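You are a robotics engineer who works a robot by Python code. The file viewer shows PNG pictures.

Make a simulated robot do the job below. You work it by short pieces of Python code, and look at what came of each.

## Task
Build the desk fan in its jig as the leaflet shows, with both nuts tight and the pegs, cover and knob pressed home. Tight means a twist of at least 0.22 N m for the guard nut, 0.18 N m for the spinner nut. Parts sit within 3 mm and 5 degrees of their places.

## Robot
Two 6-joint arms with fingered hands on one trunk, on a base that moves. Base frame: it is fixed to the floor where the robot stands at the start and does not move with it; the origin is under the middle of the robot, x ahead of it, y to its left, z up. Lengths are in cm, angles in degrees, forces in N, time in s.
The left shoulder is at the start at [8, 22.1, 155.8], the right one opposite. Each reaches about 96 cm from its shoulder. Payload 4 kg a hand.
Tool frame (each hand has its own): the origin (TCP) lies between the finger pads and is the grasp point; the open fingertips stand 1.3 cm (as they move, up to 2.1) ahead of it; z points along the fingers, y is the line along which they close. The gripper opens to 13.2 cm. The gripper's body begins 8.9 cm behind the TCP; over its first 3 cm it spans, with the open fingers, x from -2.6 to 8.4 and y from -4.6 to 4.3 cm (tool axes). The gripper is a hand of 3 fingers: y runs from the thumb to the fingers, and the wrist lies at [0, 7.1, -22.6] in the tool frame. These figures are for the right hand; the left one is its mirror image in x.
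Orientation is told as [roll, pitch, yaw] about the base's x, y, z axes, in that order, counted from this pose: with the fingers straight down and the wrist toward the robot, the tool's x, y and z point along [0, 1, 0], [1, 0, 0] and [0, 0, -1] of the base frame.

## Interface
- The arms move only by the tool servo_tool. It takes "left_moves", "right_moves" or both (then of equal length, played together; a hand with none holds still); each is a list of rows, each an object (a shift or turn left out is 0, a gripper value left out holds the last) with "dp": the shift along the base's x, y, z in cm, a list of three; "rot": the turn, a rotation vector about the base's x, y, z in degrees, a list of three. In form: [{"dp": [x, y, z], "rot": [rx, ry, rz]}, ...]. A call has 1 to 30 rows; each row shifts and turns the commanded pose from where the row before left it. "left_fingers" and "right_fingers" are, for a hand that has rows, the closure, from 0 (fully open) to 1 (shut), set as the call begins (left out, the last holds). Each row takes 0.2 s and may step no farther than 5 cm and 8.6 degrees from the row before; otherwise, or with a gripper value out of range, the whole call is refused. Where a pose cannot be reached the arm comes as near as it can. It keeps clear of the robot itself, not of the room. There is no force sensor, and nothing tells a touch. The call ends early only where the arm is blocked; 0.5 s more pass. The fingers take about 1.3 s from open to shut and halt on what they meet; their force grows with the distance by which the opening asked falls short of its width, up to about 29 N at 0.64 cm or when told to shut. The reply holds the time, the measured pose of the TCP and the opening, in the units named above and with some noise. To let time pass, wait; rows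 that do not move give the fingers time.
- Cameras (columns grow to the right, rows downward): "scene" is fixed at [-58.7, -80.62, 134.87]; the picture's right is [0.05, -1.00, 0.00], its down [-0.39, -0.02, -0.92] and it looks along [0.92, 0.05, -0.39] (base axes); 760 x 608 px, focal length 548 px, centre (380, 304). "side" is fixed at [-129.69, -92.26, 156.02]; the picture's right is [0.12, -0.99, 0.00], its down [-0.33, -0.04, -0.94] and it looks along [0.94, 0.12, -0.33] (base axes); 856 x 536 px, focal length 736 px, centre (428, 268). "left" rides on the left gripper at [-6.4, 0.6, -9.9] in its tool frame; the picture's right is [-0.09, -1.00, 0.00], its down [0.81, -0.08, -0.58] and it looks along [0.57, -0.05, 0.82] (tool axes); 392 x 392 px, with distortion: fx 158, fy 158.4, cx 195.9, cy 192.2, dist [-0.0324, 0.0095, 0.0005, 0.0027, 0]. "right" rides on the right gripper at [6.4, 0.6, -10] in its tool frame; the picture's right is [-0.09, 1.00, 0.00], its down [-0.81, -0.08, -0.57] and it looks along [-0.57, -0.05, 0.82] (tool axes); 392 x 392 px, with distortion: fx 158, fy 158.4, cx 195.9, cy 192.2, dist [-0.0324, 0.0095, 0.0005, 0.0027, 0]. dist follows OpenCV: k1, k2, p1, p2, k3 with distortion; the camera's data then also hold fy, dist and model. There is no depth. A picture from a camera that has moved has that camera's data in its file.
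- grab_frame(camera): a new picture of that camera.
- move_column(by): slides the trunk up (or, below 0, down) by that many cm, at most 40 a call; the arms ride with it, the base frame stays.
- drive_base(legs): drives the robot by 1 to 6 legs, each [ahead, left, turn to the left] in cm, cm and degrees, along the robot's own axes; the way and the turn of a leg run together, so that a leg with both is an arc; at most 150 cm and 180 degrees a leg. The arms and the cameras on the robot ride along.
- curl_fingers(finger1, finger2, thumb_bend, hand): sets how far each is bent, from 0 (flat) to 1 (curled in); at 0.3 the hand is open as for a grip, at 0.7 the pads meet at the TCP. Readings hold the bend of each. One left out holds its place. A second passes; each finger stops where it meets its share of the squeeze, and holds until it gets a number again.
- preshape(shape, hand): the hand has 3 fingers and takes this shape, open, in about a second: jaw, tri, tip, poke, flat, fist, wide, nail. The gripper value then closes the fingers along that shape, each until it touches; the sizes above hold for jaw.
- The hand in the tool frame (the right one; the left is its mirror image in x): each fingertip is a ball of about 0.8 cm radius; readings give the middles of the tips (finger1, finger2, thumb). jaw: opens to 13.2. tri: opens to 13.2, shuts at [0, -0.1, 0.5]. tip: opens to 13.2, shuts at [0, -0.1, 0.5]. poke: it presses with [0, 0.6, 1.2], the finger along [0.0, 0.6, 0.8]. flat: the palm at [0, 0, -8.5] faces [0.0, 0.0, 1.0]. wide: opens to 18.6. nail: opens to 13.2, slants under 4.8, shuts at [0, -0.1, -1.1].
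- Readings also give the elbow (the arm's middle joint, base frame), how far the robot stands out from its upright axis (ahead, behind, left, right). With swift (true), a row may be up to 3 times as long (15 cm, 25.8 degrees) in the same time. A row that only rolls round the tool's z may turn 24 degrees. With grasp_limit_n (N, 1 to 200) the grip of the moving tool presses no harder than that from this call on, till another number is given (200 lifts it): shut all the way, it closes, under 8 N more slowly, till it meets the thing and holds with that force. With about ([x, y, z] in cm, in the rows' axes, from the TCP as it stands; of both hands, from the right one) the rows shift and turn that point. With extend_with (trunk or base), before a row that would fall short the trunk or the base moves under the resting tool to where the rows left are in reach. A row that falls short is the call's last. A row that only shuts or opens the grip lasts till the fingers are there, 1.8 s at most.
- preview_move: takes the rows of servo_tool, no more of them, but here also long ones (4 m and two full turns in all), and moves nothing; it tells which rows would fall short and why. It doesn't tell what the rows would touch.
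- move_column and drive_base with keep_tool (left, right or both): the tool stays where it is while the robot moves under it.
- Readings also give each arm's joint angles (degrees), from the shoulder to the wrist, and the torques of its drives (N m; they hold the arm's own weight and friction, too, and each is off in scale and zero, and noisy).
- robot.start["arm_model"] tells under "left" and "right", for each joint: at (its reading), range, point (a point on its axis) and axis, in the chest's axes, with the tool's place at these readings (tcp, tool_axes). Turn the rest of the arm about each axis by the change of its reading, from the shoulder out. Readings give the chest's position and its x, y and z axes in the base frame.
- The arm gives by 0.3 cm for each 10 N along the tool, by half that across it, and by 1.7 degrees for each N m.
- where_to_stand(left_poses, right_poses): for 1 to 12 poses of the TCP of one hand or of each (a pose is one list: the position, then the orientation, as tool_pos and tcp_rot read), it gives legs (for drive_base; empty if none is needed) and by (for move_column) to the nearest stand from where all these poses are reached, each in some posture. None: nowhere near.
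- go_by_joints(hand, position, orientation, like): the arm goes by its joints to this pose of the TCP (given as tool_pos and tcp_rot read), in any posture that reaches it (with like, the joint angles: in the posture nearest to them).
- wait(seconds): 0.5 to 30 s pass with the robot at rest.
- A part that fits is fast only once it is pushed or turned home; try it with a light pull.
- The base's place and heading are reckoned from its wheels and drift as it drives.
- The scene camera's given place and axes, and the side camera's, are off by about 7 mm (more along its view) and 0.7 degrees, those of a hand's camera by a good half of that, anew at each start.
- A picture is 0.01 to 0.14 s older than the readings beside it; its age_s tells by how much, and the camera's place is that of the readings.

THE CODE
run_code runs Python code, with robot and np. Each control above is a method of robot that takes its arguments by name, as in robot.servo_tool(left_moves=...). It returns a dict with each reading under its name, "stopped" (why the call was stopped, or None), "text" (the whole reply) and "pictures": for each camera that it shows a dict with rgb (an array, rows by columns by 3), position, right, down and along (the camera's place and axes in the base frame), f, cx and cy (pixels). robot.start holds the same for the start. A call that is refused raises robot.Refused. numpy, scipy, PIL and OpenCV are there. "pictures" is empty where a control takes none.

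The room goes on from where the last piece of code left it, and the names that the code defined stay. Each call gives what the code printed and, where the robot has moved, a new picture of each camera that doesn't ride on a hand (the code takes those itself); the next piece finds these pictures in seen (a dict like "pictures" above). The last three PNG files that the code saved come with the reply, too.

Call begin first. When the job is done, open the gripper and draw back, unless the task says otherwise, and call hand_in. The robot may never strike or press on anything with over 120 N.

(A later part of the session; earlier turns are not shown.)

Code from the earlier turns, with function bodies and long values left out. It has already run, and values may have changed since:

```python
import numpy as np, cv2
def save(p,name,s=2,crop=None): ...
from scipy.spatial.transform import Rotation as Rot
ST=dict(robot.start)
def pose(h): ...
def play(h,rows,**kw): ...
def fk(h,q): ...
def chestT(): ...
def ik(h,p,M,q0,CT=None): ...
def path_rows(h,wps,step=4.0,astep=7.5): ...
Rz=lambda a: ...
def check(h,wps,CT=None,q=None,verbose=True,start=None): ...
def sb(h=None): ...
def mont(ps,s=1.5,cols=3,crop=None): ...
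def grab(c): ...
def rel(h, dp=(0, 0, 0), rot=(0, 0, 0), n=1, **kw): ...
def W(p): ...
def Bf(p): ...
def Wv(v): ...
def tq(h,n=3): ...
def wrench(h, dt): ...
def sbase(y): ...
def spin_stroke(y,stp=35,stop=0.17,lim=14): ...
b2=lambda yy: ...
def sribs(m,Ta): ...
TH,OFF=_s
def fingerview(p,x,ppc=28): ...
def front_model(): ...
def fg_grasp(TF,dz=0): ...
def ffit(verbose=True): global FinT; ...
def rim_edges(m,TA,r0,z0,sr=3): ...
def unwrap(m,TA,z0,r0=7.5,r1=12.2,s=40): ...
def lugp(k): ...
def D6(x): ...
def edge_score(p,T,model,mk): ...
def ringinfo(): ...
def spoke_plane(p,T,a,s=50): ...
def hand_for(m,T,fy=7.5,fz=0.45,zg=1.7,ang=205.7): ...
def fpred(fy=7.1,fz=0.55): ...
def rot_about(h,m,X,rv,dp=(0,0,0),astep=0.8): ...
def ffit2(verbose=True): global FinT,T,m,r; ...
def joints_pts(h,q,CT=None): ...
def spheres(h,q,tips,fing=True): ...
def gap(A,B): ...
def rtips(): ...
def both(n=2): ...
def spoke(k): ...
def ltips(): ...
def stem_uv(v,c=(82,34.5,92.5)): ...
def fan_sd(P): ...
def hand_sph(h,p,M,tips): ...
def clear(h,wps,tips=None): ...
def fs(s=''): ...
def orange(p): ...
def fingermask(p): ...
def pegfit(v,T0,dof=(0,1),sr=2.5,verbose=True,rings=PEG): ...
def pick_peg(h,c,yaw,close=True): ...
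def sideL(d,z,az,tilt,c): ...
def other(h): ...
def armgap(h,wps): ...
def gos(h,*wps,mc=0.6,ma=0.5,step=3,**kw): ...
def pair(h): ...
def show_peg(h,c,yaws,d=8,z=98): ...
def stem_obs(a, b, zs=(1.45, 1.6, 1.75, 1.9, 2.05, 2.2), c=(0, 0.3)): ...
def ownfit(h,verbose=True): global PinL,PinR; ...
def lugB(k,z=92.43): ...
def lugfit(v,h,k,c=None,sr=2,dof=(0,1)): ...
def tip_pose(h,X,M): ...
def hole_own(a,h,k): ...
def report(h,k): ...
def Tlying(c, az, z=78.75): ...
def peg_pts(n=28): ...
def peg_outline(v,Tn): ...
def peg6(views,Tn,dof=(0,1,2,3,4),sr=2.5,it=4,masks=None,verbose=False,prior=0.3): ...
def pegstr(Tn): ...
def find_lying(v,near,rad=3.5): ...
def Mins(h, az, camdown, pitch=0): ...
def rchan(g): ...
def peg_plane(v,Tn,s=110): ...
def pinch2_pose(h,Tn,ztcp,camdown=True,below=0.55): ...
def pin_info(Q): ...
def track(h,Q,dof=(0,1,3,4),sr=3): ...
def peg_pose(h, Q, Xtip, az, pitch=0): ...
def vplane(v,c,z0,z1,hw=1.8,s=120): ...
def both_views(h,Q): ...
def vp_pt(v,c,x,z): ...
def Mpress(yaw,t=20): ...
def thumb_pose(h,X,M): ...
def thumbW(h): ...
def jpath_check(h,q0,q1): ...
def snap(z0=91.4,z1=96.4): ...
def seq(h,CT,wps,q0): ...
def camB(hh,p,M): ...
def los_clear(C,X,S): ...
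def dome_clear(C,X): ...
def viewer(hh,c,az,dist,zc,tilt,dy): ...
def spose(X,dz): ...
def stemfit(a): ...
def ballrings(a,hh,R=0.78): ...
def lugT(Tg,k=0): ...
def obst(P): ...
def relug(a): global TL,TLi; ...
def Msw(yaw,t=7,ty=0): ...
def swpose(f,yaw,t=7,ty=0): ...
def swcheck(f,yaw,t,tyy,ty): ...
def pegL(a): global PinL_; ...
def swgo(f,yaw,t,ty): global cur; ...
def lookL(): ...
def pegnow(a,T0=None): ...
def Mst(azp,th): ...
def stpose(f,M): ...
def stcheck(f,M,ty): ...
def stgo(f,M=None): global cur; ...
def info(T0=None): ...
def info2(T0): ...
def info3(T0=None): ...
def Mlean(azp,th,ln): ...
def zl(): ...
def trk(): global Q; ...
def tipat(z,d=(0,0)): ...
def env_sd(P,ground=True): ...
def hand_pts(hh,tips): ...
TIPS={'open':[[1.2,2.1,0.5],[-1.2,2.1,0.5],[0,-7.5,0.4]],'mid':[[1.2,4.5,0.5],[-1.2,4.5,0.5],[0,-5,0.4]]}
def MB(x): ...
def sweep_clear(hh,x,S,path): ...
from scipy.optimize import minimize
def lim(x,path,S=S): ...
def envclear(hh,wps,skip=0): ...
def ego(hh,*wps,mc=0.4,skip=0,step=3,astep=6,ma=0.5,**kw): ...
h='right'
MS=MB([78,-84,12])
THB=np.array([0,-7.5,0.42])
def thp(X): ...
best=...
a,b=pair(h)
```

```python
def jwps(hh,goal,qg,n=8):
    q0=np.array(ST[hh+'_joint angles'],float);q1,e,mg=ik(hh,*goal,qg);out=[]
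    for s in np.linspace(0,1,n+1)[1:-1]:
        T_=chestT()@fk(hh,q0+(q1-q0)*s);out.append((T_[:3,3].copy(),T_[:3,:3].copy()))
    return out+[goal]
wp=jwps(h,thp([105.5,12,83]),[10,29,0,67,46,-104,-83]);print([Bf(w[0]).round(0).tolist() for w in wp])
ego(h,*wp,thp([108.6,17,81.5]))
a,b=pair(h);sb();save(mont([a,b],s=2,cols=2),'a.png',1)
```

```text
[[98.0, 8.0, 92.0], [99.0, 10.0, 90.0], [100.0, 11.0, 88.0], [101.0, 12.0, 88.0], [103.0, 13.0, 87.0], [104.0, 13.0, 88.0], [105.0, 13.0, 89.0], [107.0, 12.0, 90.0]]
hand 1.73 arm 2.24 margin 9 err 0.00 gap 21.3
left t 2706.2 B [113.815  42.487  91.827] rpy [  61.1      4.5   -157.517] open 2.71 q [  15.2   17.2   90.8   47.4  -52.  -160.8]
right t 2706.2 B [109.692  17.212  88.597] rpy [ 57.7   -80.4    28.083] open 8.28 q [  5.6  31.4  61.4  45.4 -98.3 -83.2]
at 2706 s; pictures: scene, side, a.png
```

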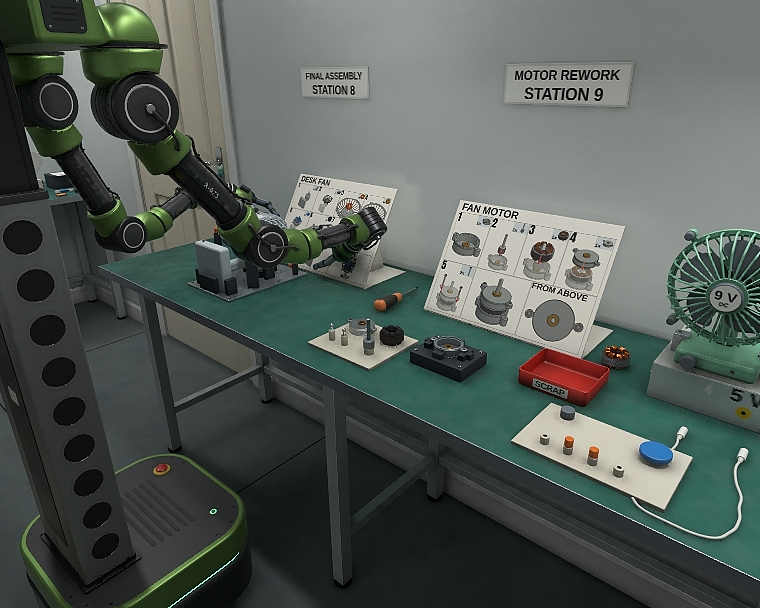

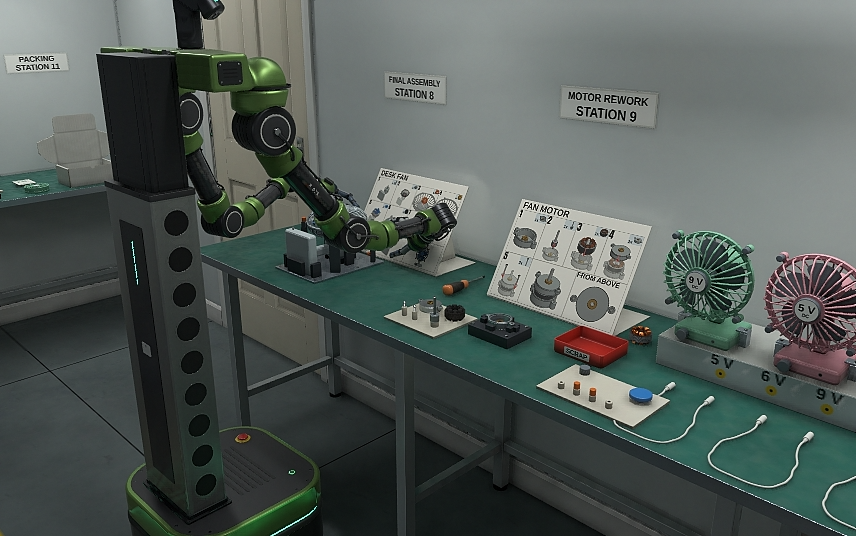

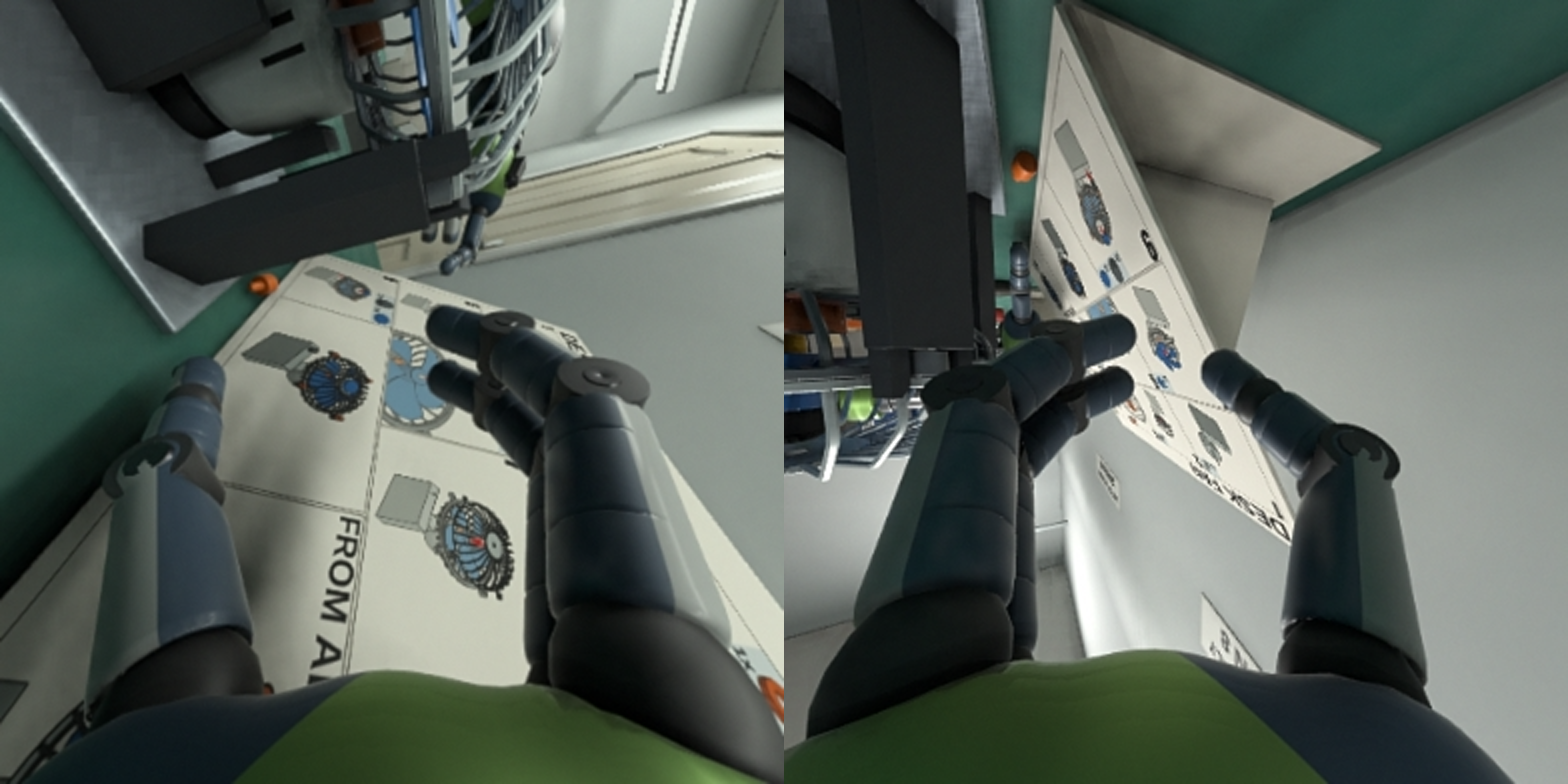

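```python
def gview(b,c=(109.2,28.7)): return vplane(b,c,77,84,hw=3,s=70)
II=[];t0=tq(h)
for X_ in([109.0,22,81.3],[109.1,25.5,81.2],[109.15,28.5,81.1]):
    ego(h,thp(X_),step=1,mc=0.3);print(wrench(h,tq(h,2)-t0));a,b=pair(h);II.append(gview(b))
save(np.hstack(II),'b.png',1.3);save(mont([a,b],s=2,cols=2),'a.png',1)
```

```text
hand 1.40 arm 1.90 margin 20 err 0.00 gap 16.3
[-0.51  0.32 -0.23 -0.1 ]
hand 1.12 arm 1.84 margin 24 err 0.00 gap 12.8
[-1.27 -0.01  0.04 -0.2 ]
hand 0.78 arm 1.82 margin 26 err 0.00 gap 9.9
[-0.58  0.42 -0.   -0.12]
at 2716 s; pictures: scene, side, b.png, a.png
```

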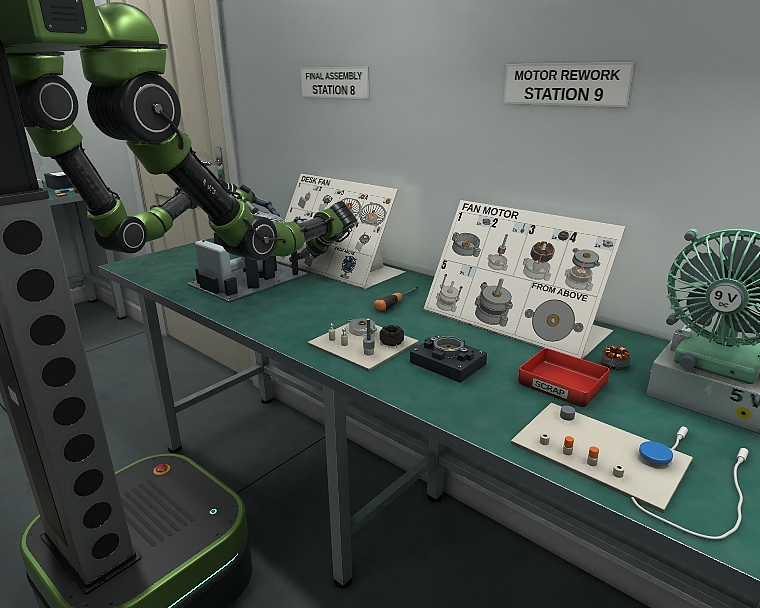

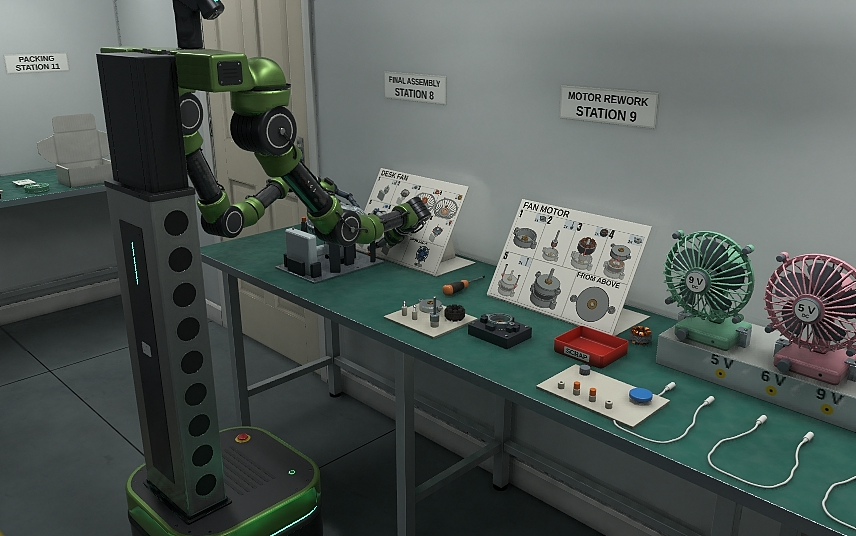

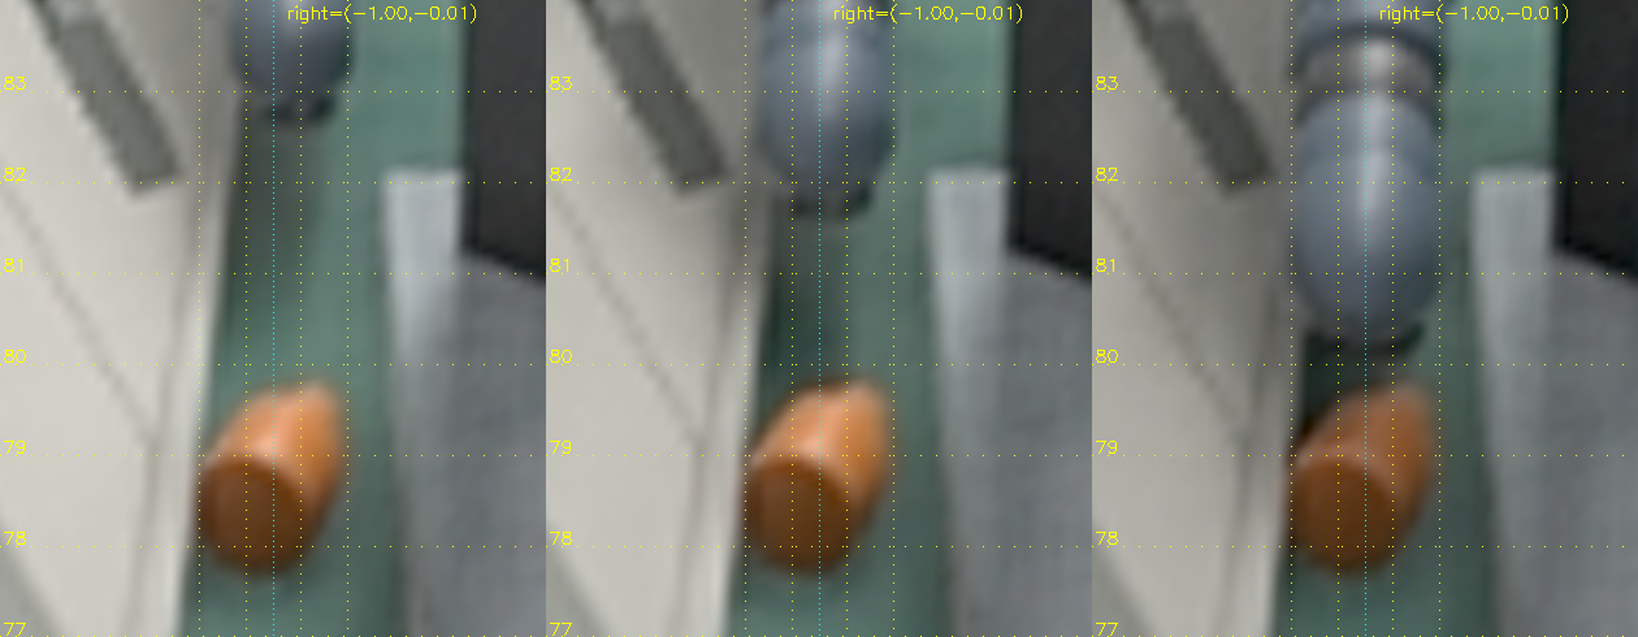

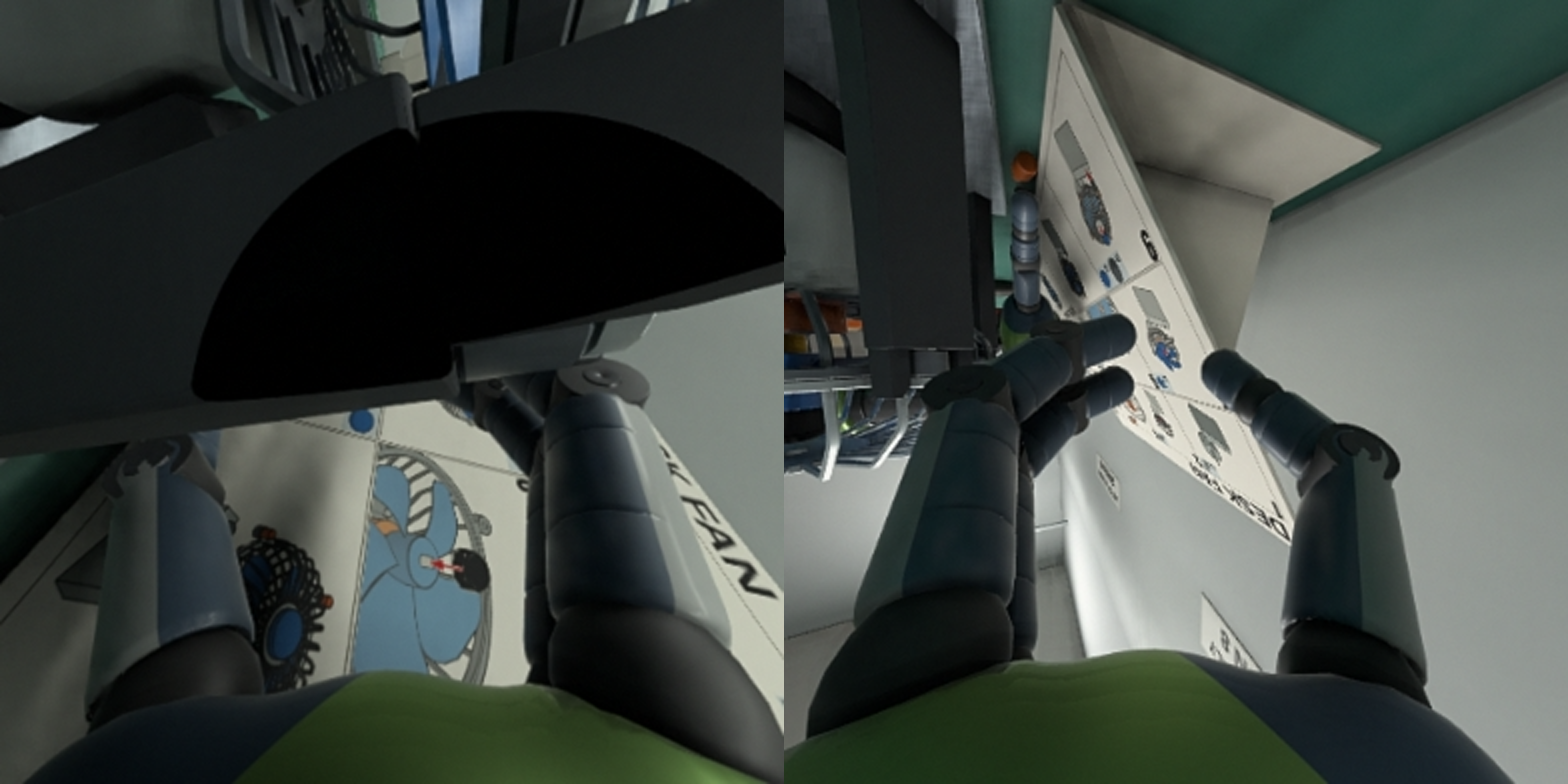

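```python
II=[];t0=tq(h)
for dz in(-0.4,-0.2,-0.15,-0.12,-0.12,-0.12,-0.12):
    rel(h,(0,0,dz));F=wrench(h,tq(h,2)-t0);print(Bf(thumbW(h)).round(2),F)
    if F[2]>1.6: break
II.append(gview(grab('left')))
rel(h,(-0.03,-2,0),n=5);print(Bf(thumbW(h)).round(2),wrench(h,tq(h,2)-t0));a,b=pair(h);II.append(gview(b))
save(np.hstack(II),'b.png',1.3)
```

```text
[109.24  28.54  80.71] [ 0.33 -0.5   0.32  0.15]
[109.37  28.5   80.68] [ 0.63  0.66 -0.28  0.13]
[109.25  28.39  80.42] [ 1.33  0.44 -0.13  0.27]
[109.2   28.41  80.33] [ 0.6  -0.43  1.19  0.09]
[109.27  28.39  80.28] [ 0.22 -0.88  1.91  0.05]
[109.09  26.56  80.09] [ 0.2  -0.23 -0.06  0.08]
at 2729 s; pictures: scene, side, b.png
```

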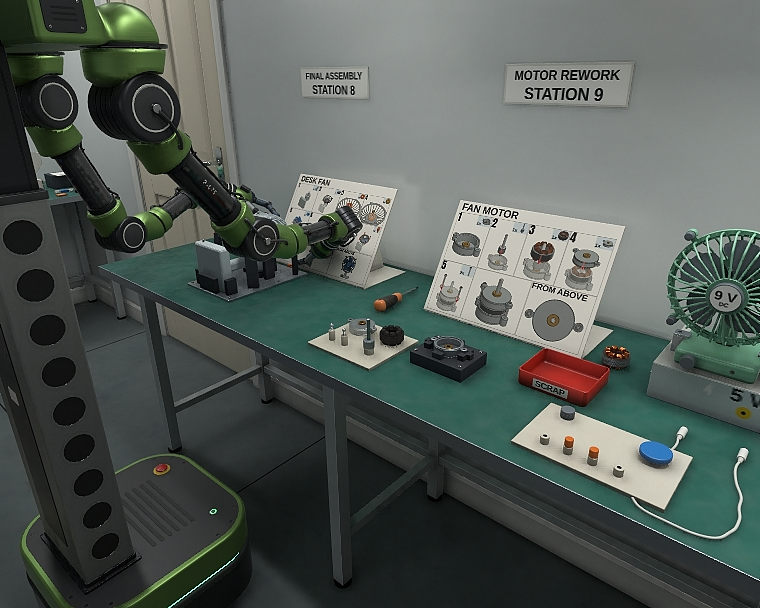

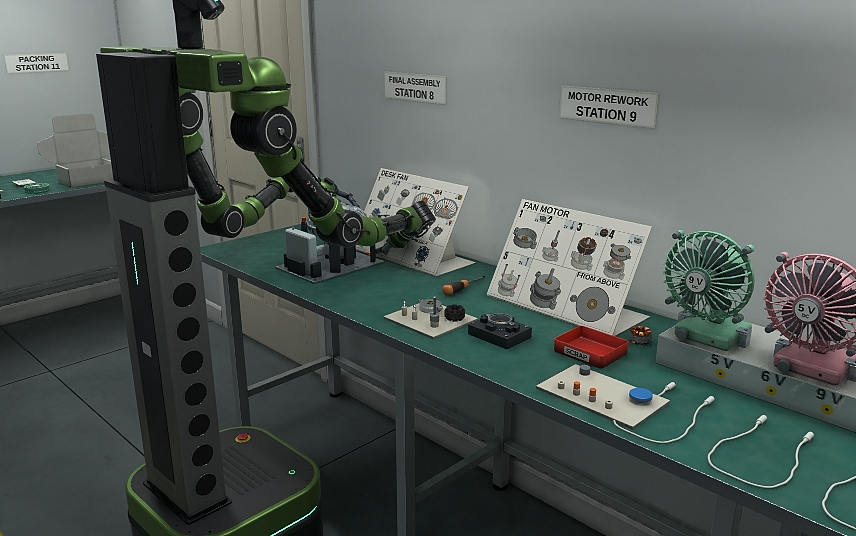

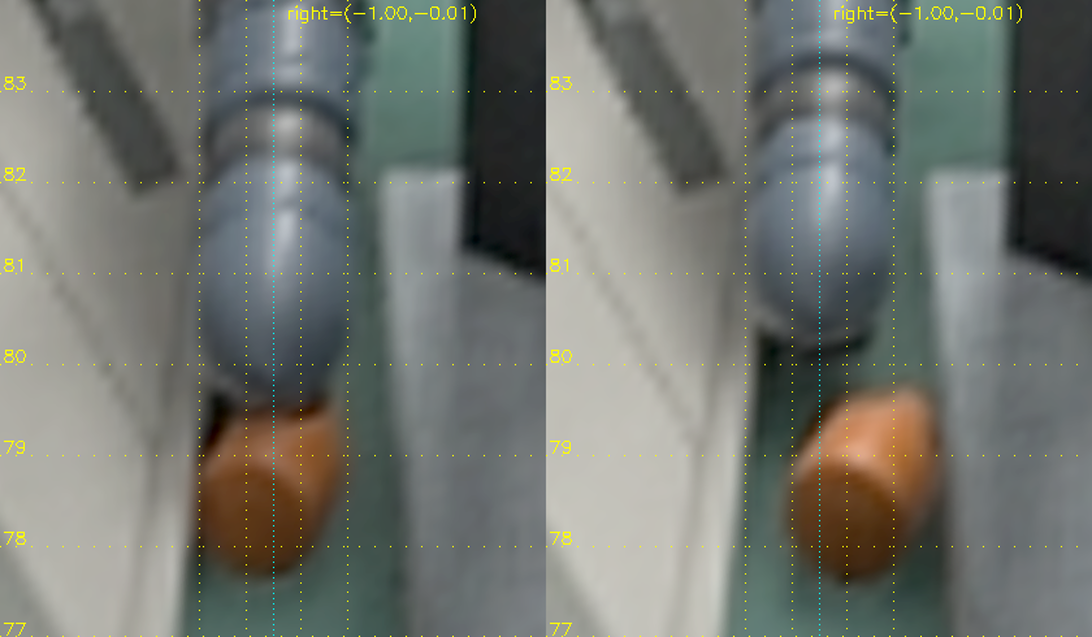

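```python
rel(h,(0,-2,1.0),n=3)
b=grab('left');TA_=peg6([b],Tlying([108.8,28.7],-104,78.85),dof=(0,2,4),sr=3,it=5,verbose=True)
def opt(hh,S,path,x0s,pen=None):
    out=[]
    for x0 in x0s:
        f=lambda x:-sweep_clear(hh,x,S,path)+(pen(x) if pen else 0)
        r=minimize(f,x0,method='Nelder-Mead',options={'maxfev':250,'initial_simplex':np.array(x0)+np.r_[np.zeros((1,3)),8*np.eye(3)]});out.append((round(float(-r.fun),2),r.x.round(0).tolist()))
    return sorted(out,reverse=True)[:3]
S=hand_pts('right',TIPS['open'])
for v0 in(29.6,30.0,30.4):
    print(v0,opt('right',S,[np.array([108.85,v_,80.3]) for v_ in(v0,27,24,21)],[[78,-84,12],[80,-90,8],[85,-80,10]]))
for nm,tp in(('open',TIPS['open']),('wide',[[1.2,2.1,0.5],[-1.2,2.1,0.5],[0,-10.2,-1.3]])):
    print(nm,'right steep',opt('right',hand_pts('right',tp),[np.array([108.85,v_,80.3]) for v_ in(28.7,26,23,20)],[[103,-26,24],[90,-35,18],[100,-15,20]]))
    print(nm,'left steep',opt('left',hand_pts('left',tp),[np.array([108.85,v_,80.3]) for v_ in(28.7,31,34,37,41)],[[-111,-31,-22],[-85,-34,-22],[-100,-15,-20]]))
```

```text
peg head centre [108.76  29.02  78.85] stem az -99.1 el 0.0 n 44 med 0.24
29.6 [(0.79, [84.0, -86.0, 10.0]), (0.79, [84.0, -86.0, 10.0]), (0.79, [84.0, -86.0, 10.0])]
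30.0 [(0.75, [83.0, -88.0, 11.0]), (0.75, [83.0, -88.0, 11.0]), (0.75, [83.0, -88.0, 11.0])]
30.4 [(0.71, [82.0, -90.0, 12.0]), (0.71, [82.0, -90.0, 11.0]), (0.71, [82.0, -90.0, 11.0])]
open right steep [(0.49, [95.0, -54.0, 17.0]), (0.48, [96.0, -53.0, 16.0]), (0.48, [95.0, -54.0, 16.0])]
open left steep [(0.16, [-96.0, -35.0, -23.0]), (0.16, [-97.0, -35.0, -23.0]), (0.14, [-79.0, -36.0, -23.0])]
wide right steep [(0.7, [80.0, -70.0, 21.0]), (0.7, [79.0, -70.0, 22.0]), (0.58, [85.0, -63.0, 21.0])]
wide left steep [(0.46, [-90.0, -48.0, -23.0]), (0.45, [-76.0, -49.0, -23.0]), (0.44, [-76.0, -48.0, -23.0])]
at 2730 s; pictures: scene, side
```

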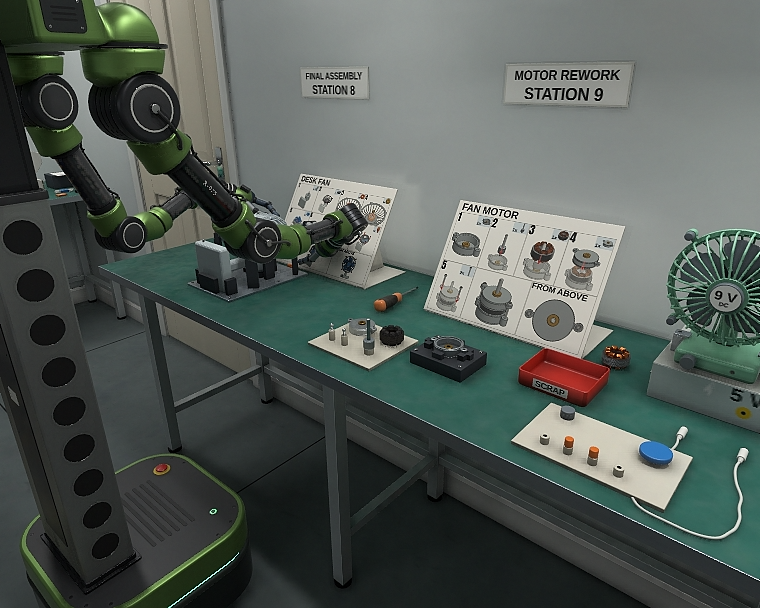

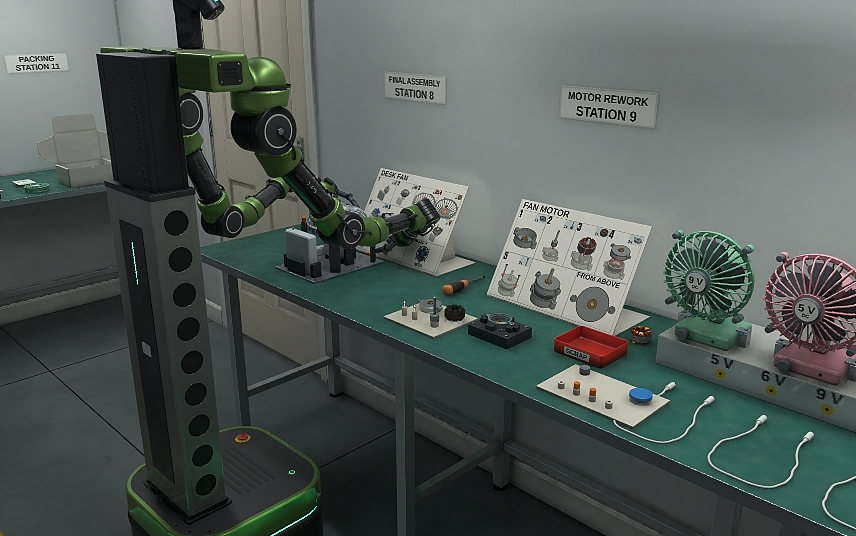

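```python
MS=MB([82,-90,12]);II=[]
ego(h,thp([108.8,24,81.2]),step=1,astep=3,mc=0.3);t0=tq(h)
for v_ in(28,29.6,30.7):
    ego(h,thp([108.75,v_,81.0]),step=0.6,mc=0.3);F=wrench(h,tq(h,2)-t0);print(Bf(thumbW(h)).round(2),F)
    if np.linalg.norm(F[:3])>3: break
else:
    t0=tq(h);II.append(gview(grab('left')))
    for dz in(-0.4,-0.15,-0.15,-0.12,-0.12,-0.12,-0.12):
        rel(h,(0,0,dz));F=wrench(h,tq(h,2)-t0);print(Bf(thumbW(h)).round(2),F)
        if F[2]>1.6: break
    II.append(gview(grab('left')))
    rel(h,(-0.02,-1.5,0),n=5);print(Bf(thumbW(h)).round(2),wrench(h,tq(h,2)-t0))
a,b=pair(h);II.append(gview(b))
save(np.hstack(II),'b.png',1.3)
```

```text
hand 0.99 arm 0.40 margin 23 err 0.00 gap 15.1
hand 0.59 arm 0.44 margin 26 err 0.00 gap 11.2
[108.87  27.88  81.01] [ 0.53  0.16 -0.08  0.15]
hand 0.74 arm 0.47 margin 28 err 0.00 gap 9.6
[108.53  29.56  80.88] [-0.31 -0.01 -0.18 -0.07]
hand 0.57 arm 0.50 margin 29 err 0.00 gap 8.6
[108.76  30.77  80.83] [-0.41 -0.35  0.11 -0.13]
[108.84  30.66  80.64] [-0.15  0.04  0.18 -0.07]
[108.72  30.78  80.44] [-0.17  0.09 -0.09 -0.1 ]
[108.71  30.87  80.29] [-1.09  0.35  0.12 -0.28]
[108.76  30.8   80.13] [ 0.32  1.67 -0.4   0.06]
[108.68  30.69  80.16] [-0.05  0.43 -0.5  -0.06]
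[108.69  30.76  80.03] [0.27 0.95 0.5  0.04]
[108.81  30.69  80.05] [-1.03  0.42  1.6  -0.18]
[108.72  29.31  80.1 ] [-0.03  1.21  1.13 -0.02]
at 2755 s; pictures: scene, side, b.png
```

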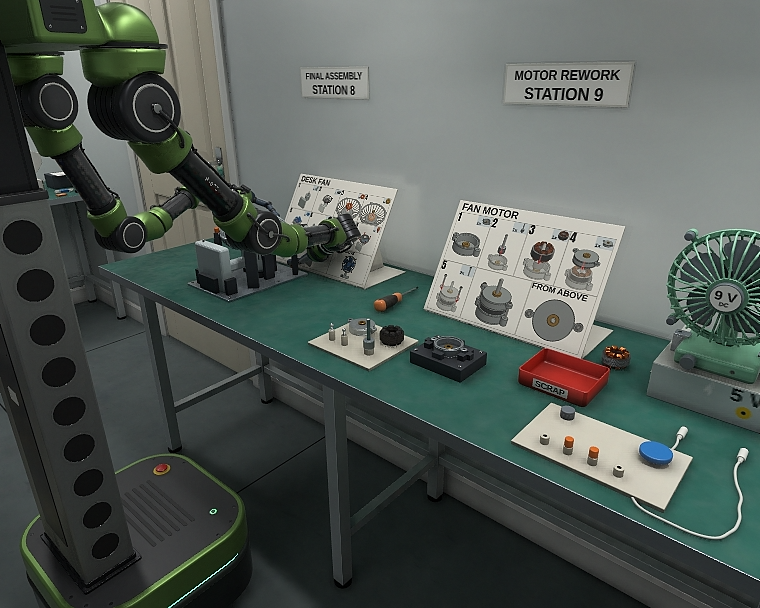

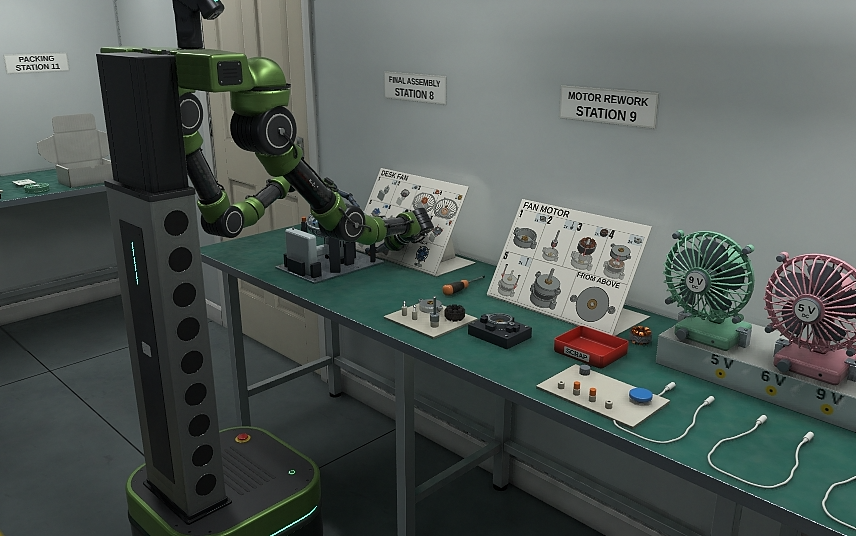

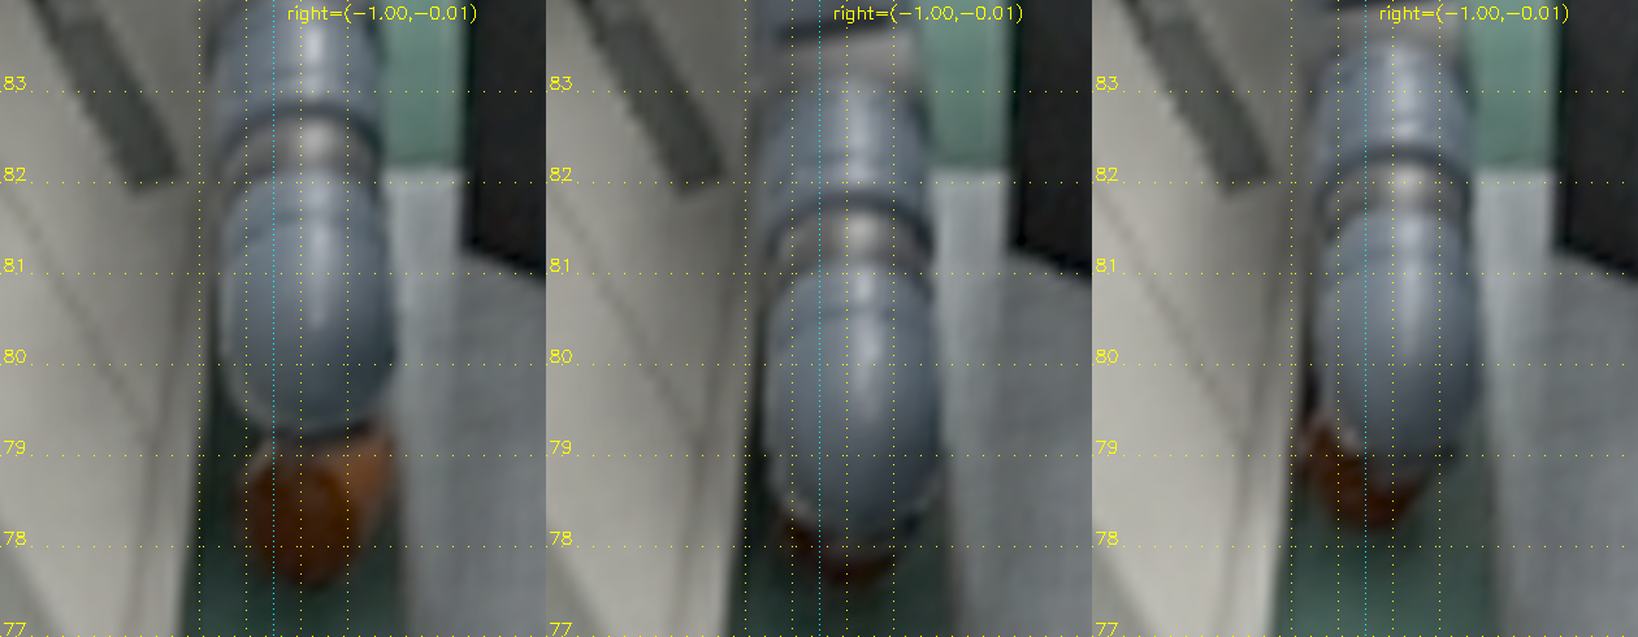

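```python
II=[]
for d in((0.1,-2.0,-0.02),(-0.03,-2.5,0),(-0.05,-2.5,0)):
    rel(h,d,n=6);X_=Bf(thumbW(h));print(X_.round(2),wrench(h,tq(h,2)-t0));a,b=pair(h);II.append(gview(b,(109.0,X_[1]-1.5)))
save(np.hstack(II),'b.png',1.3);save(a,'a.png',2)
```

```text
[108.88  27.32  80.02] [-0.02  1.82  1.07  0.05]
[108.76  24.81  80.02] [-0.05  0.97  0.9  -0.13]
[108.81  22.18  79.93] [0.38 0.95 0.89 0.01]
at 2764 s; pictures: scene, side, b.png, a.png
```

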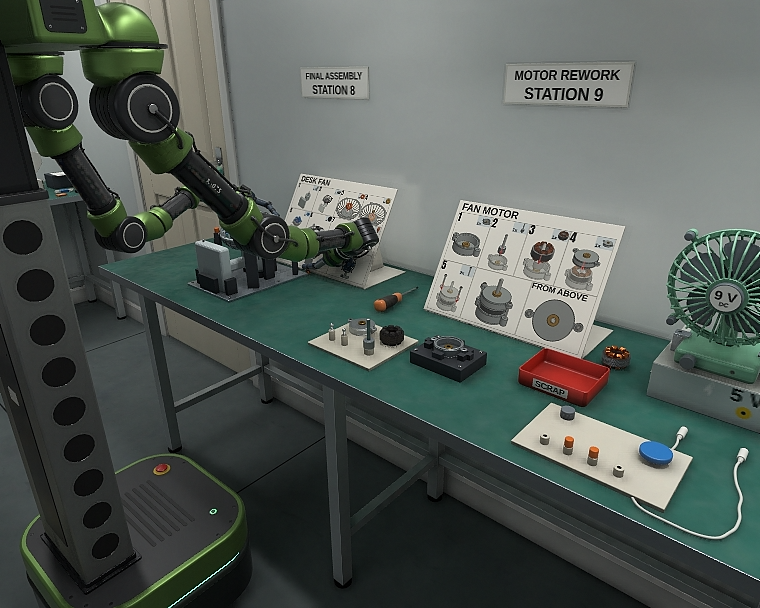

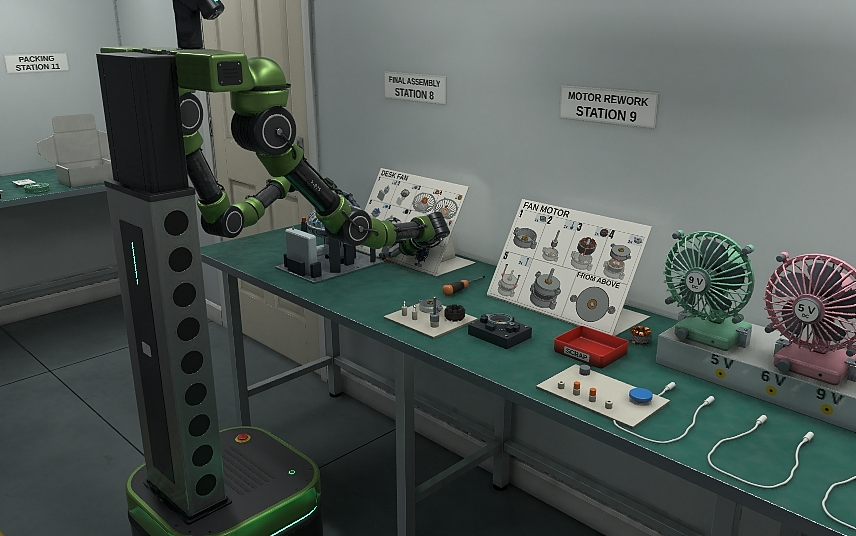

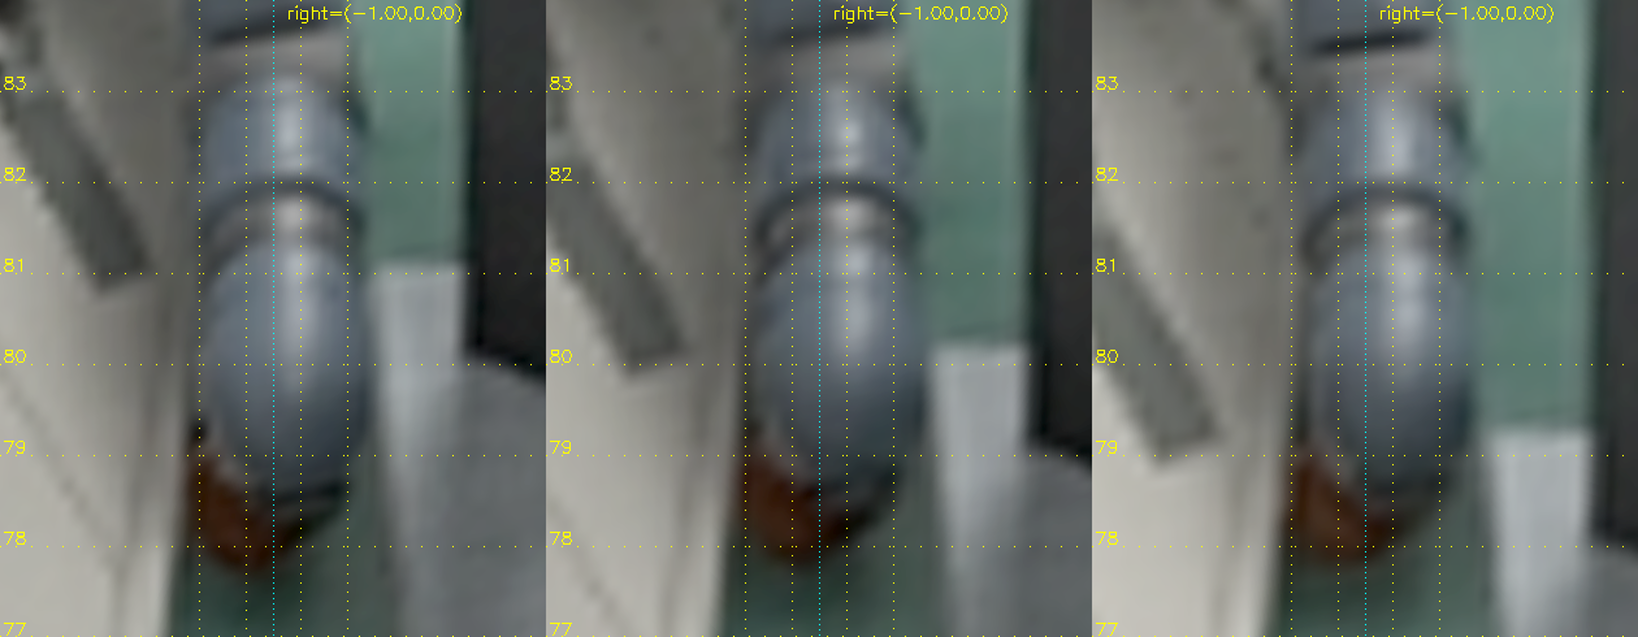

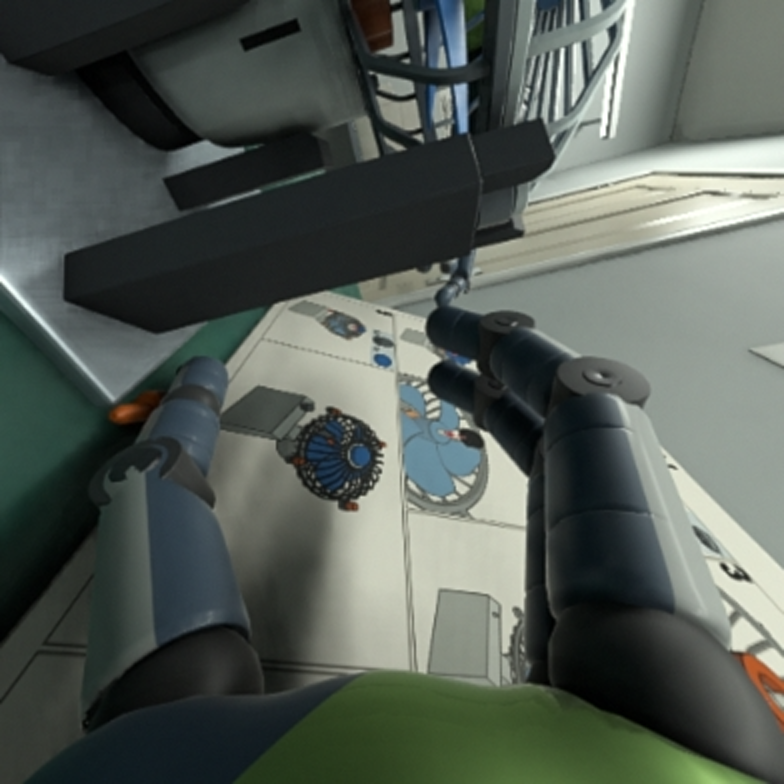

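```python
import inspect
a=grab('right'); b=grab('left')
gview(b,(109,20))
```

```text
at 2764 s; pictures: none, as the robot has not moved
```

```python
a=grab('right'); b=grab('left')
save(mont([a,b],s=2,cols=2),'m.png',s=1)
save(gview(b,(109,20)),'g.png',s=1.5)
print(thumbW('right'), Bf(thumbW('right')))
```

```text
[ 98.208 -51.887  79.94 ] [108.797  22.169  79.927]
at 2764 s; pictures: m.png, g.png
```

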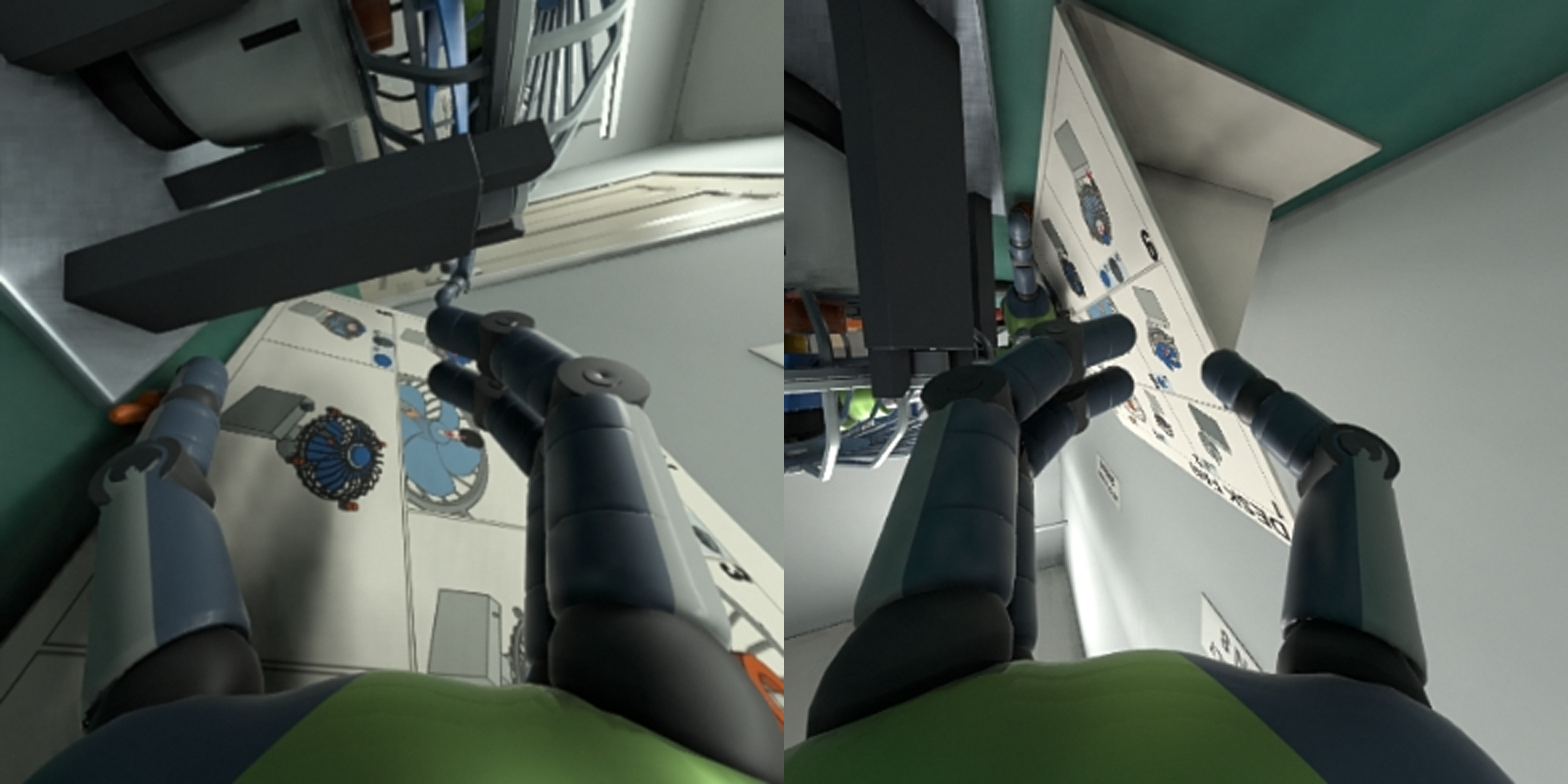

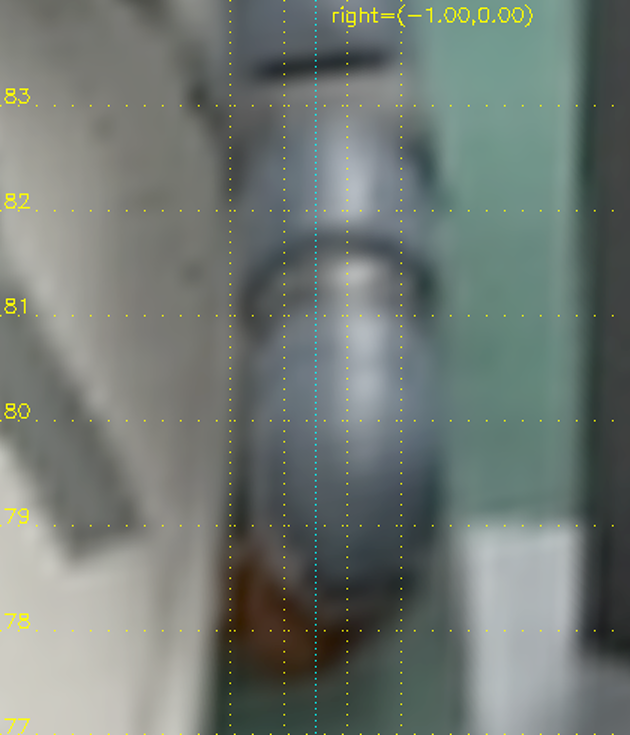

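```python
h='right'
t0=tq(h,2)
p,M=pose(h)
print(envclear(h,[(p+Wv((-0.1,-2.5,0)),M)],skip=5))
rel('right',(-0.1,-2.5,0),n=6)
print(wrench(h,tq(h,2)-t0),Bf(thumbW('right')))
a=grab('right'); b=grab('left')
save(mont([a,b],s=2,cols=2),'m.png',s=1)
save(gview(b,(109,18)),'g.png',s=1.5)
```

```text
(0.56, -0.23, 22, 0.0)
[ 0.61 -0.59 -0.34  0.2 ] [108.568  19.785  79.995]
at 2768 s; pictures: scene, side, m.png, g.png
```

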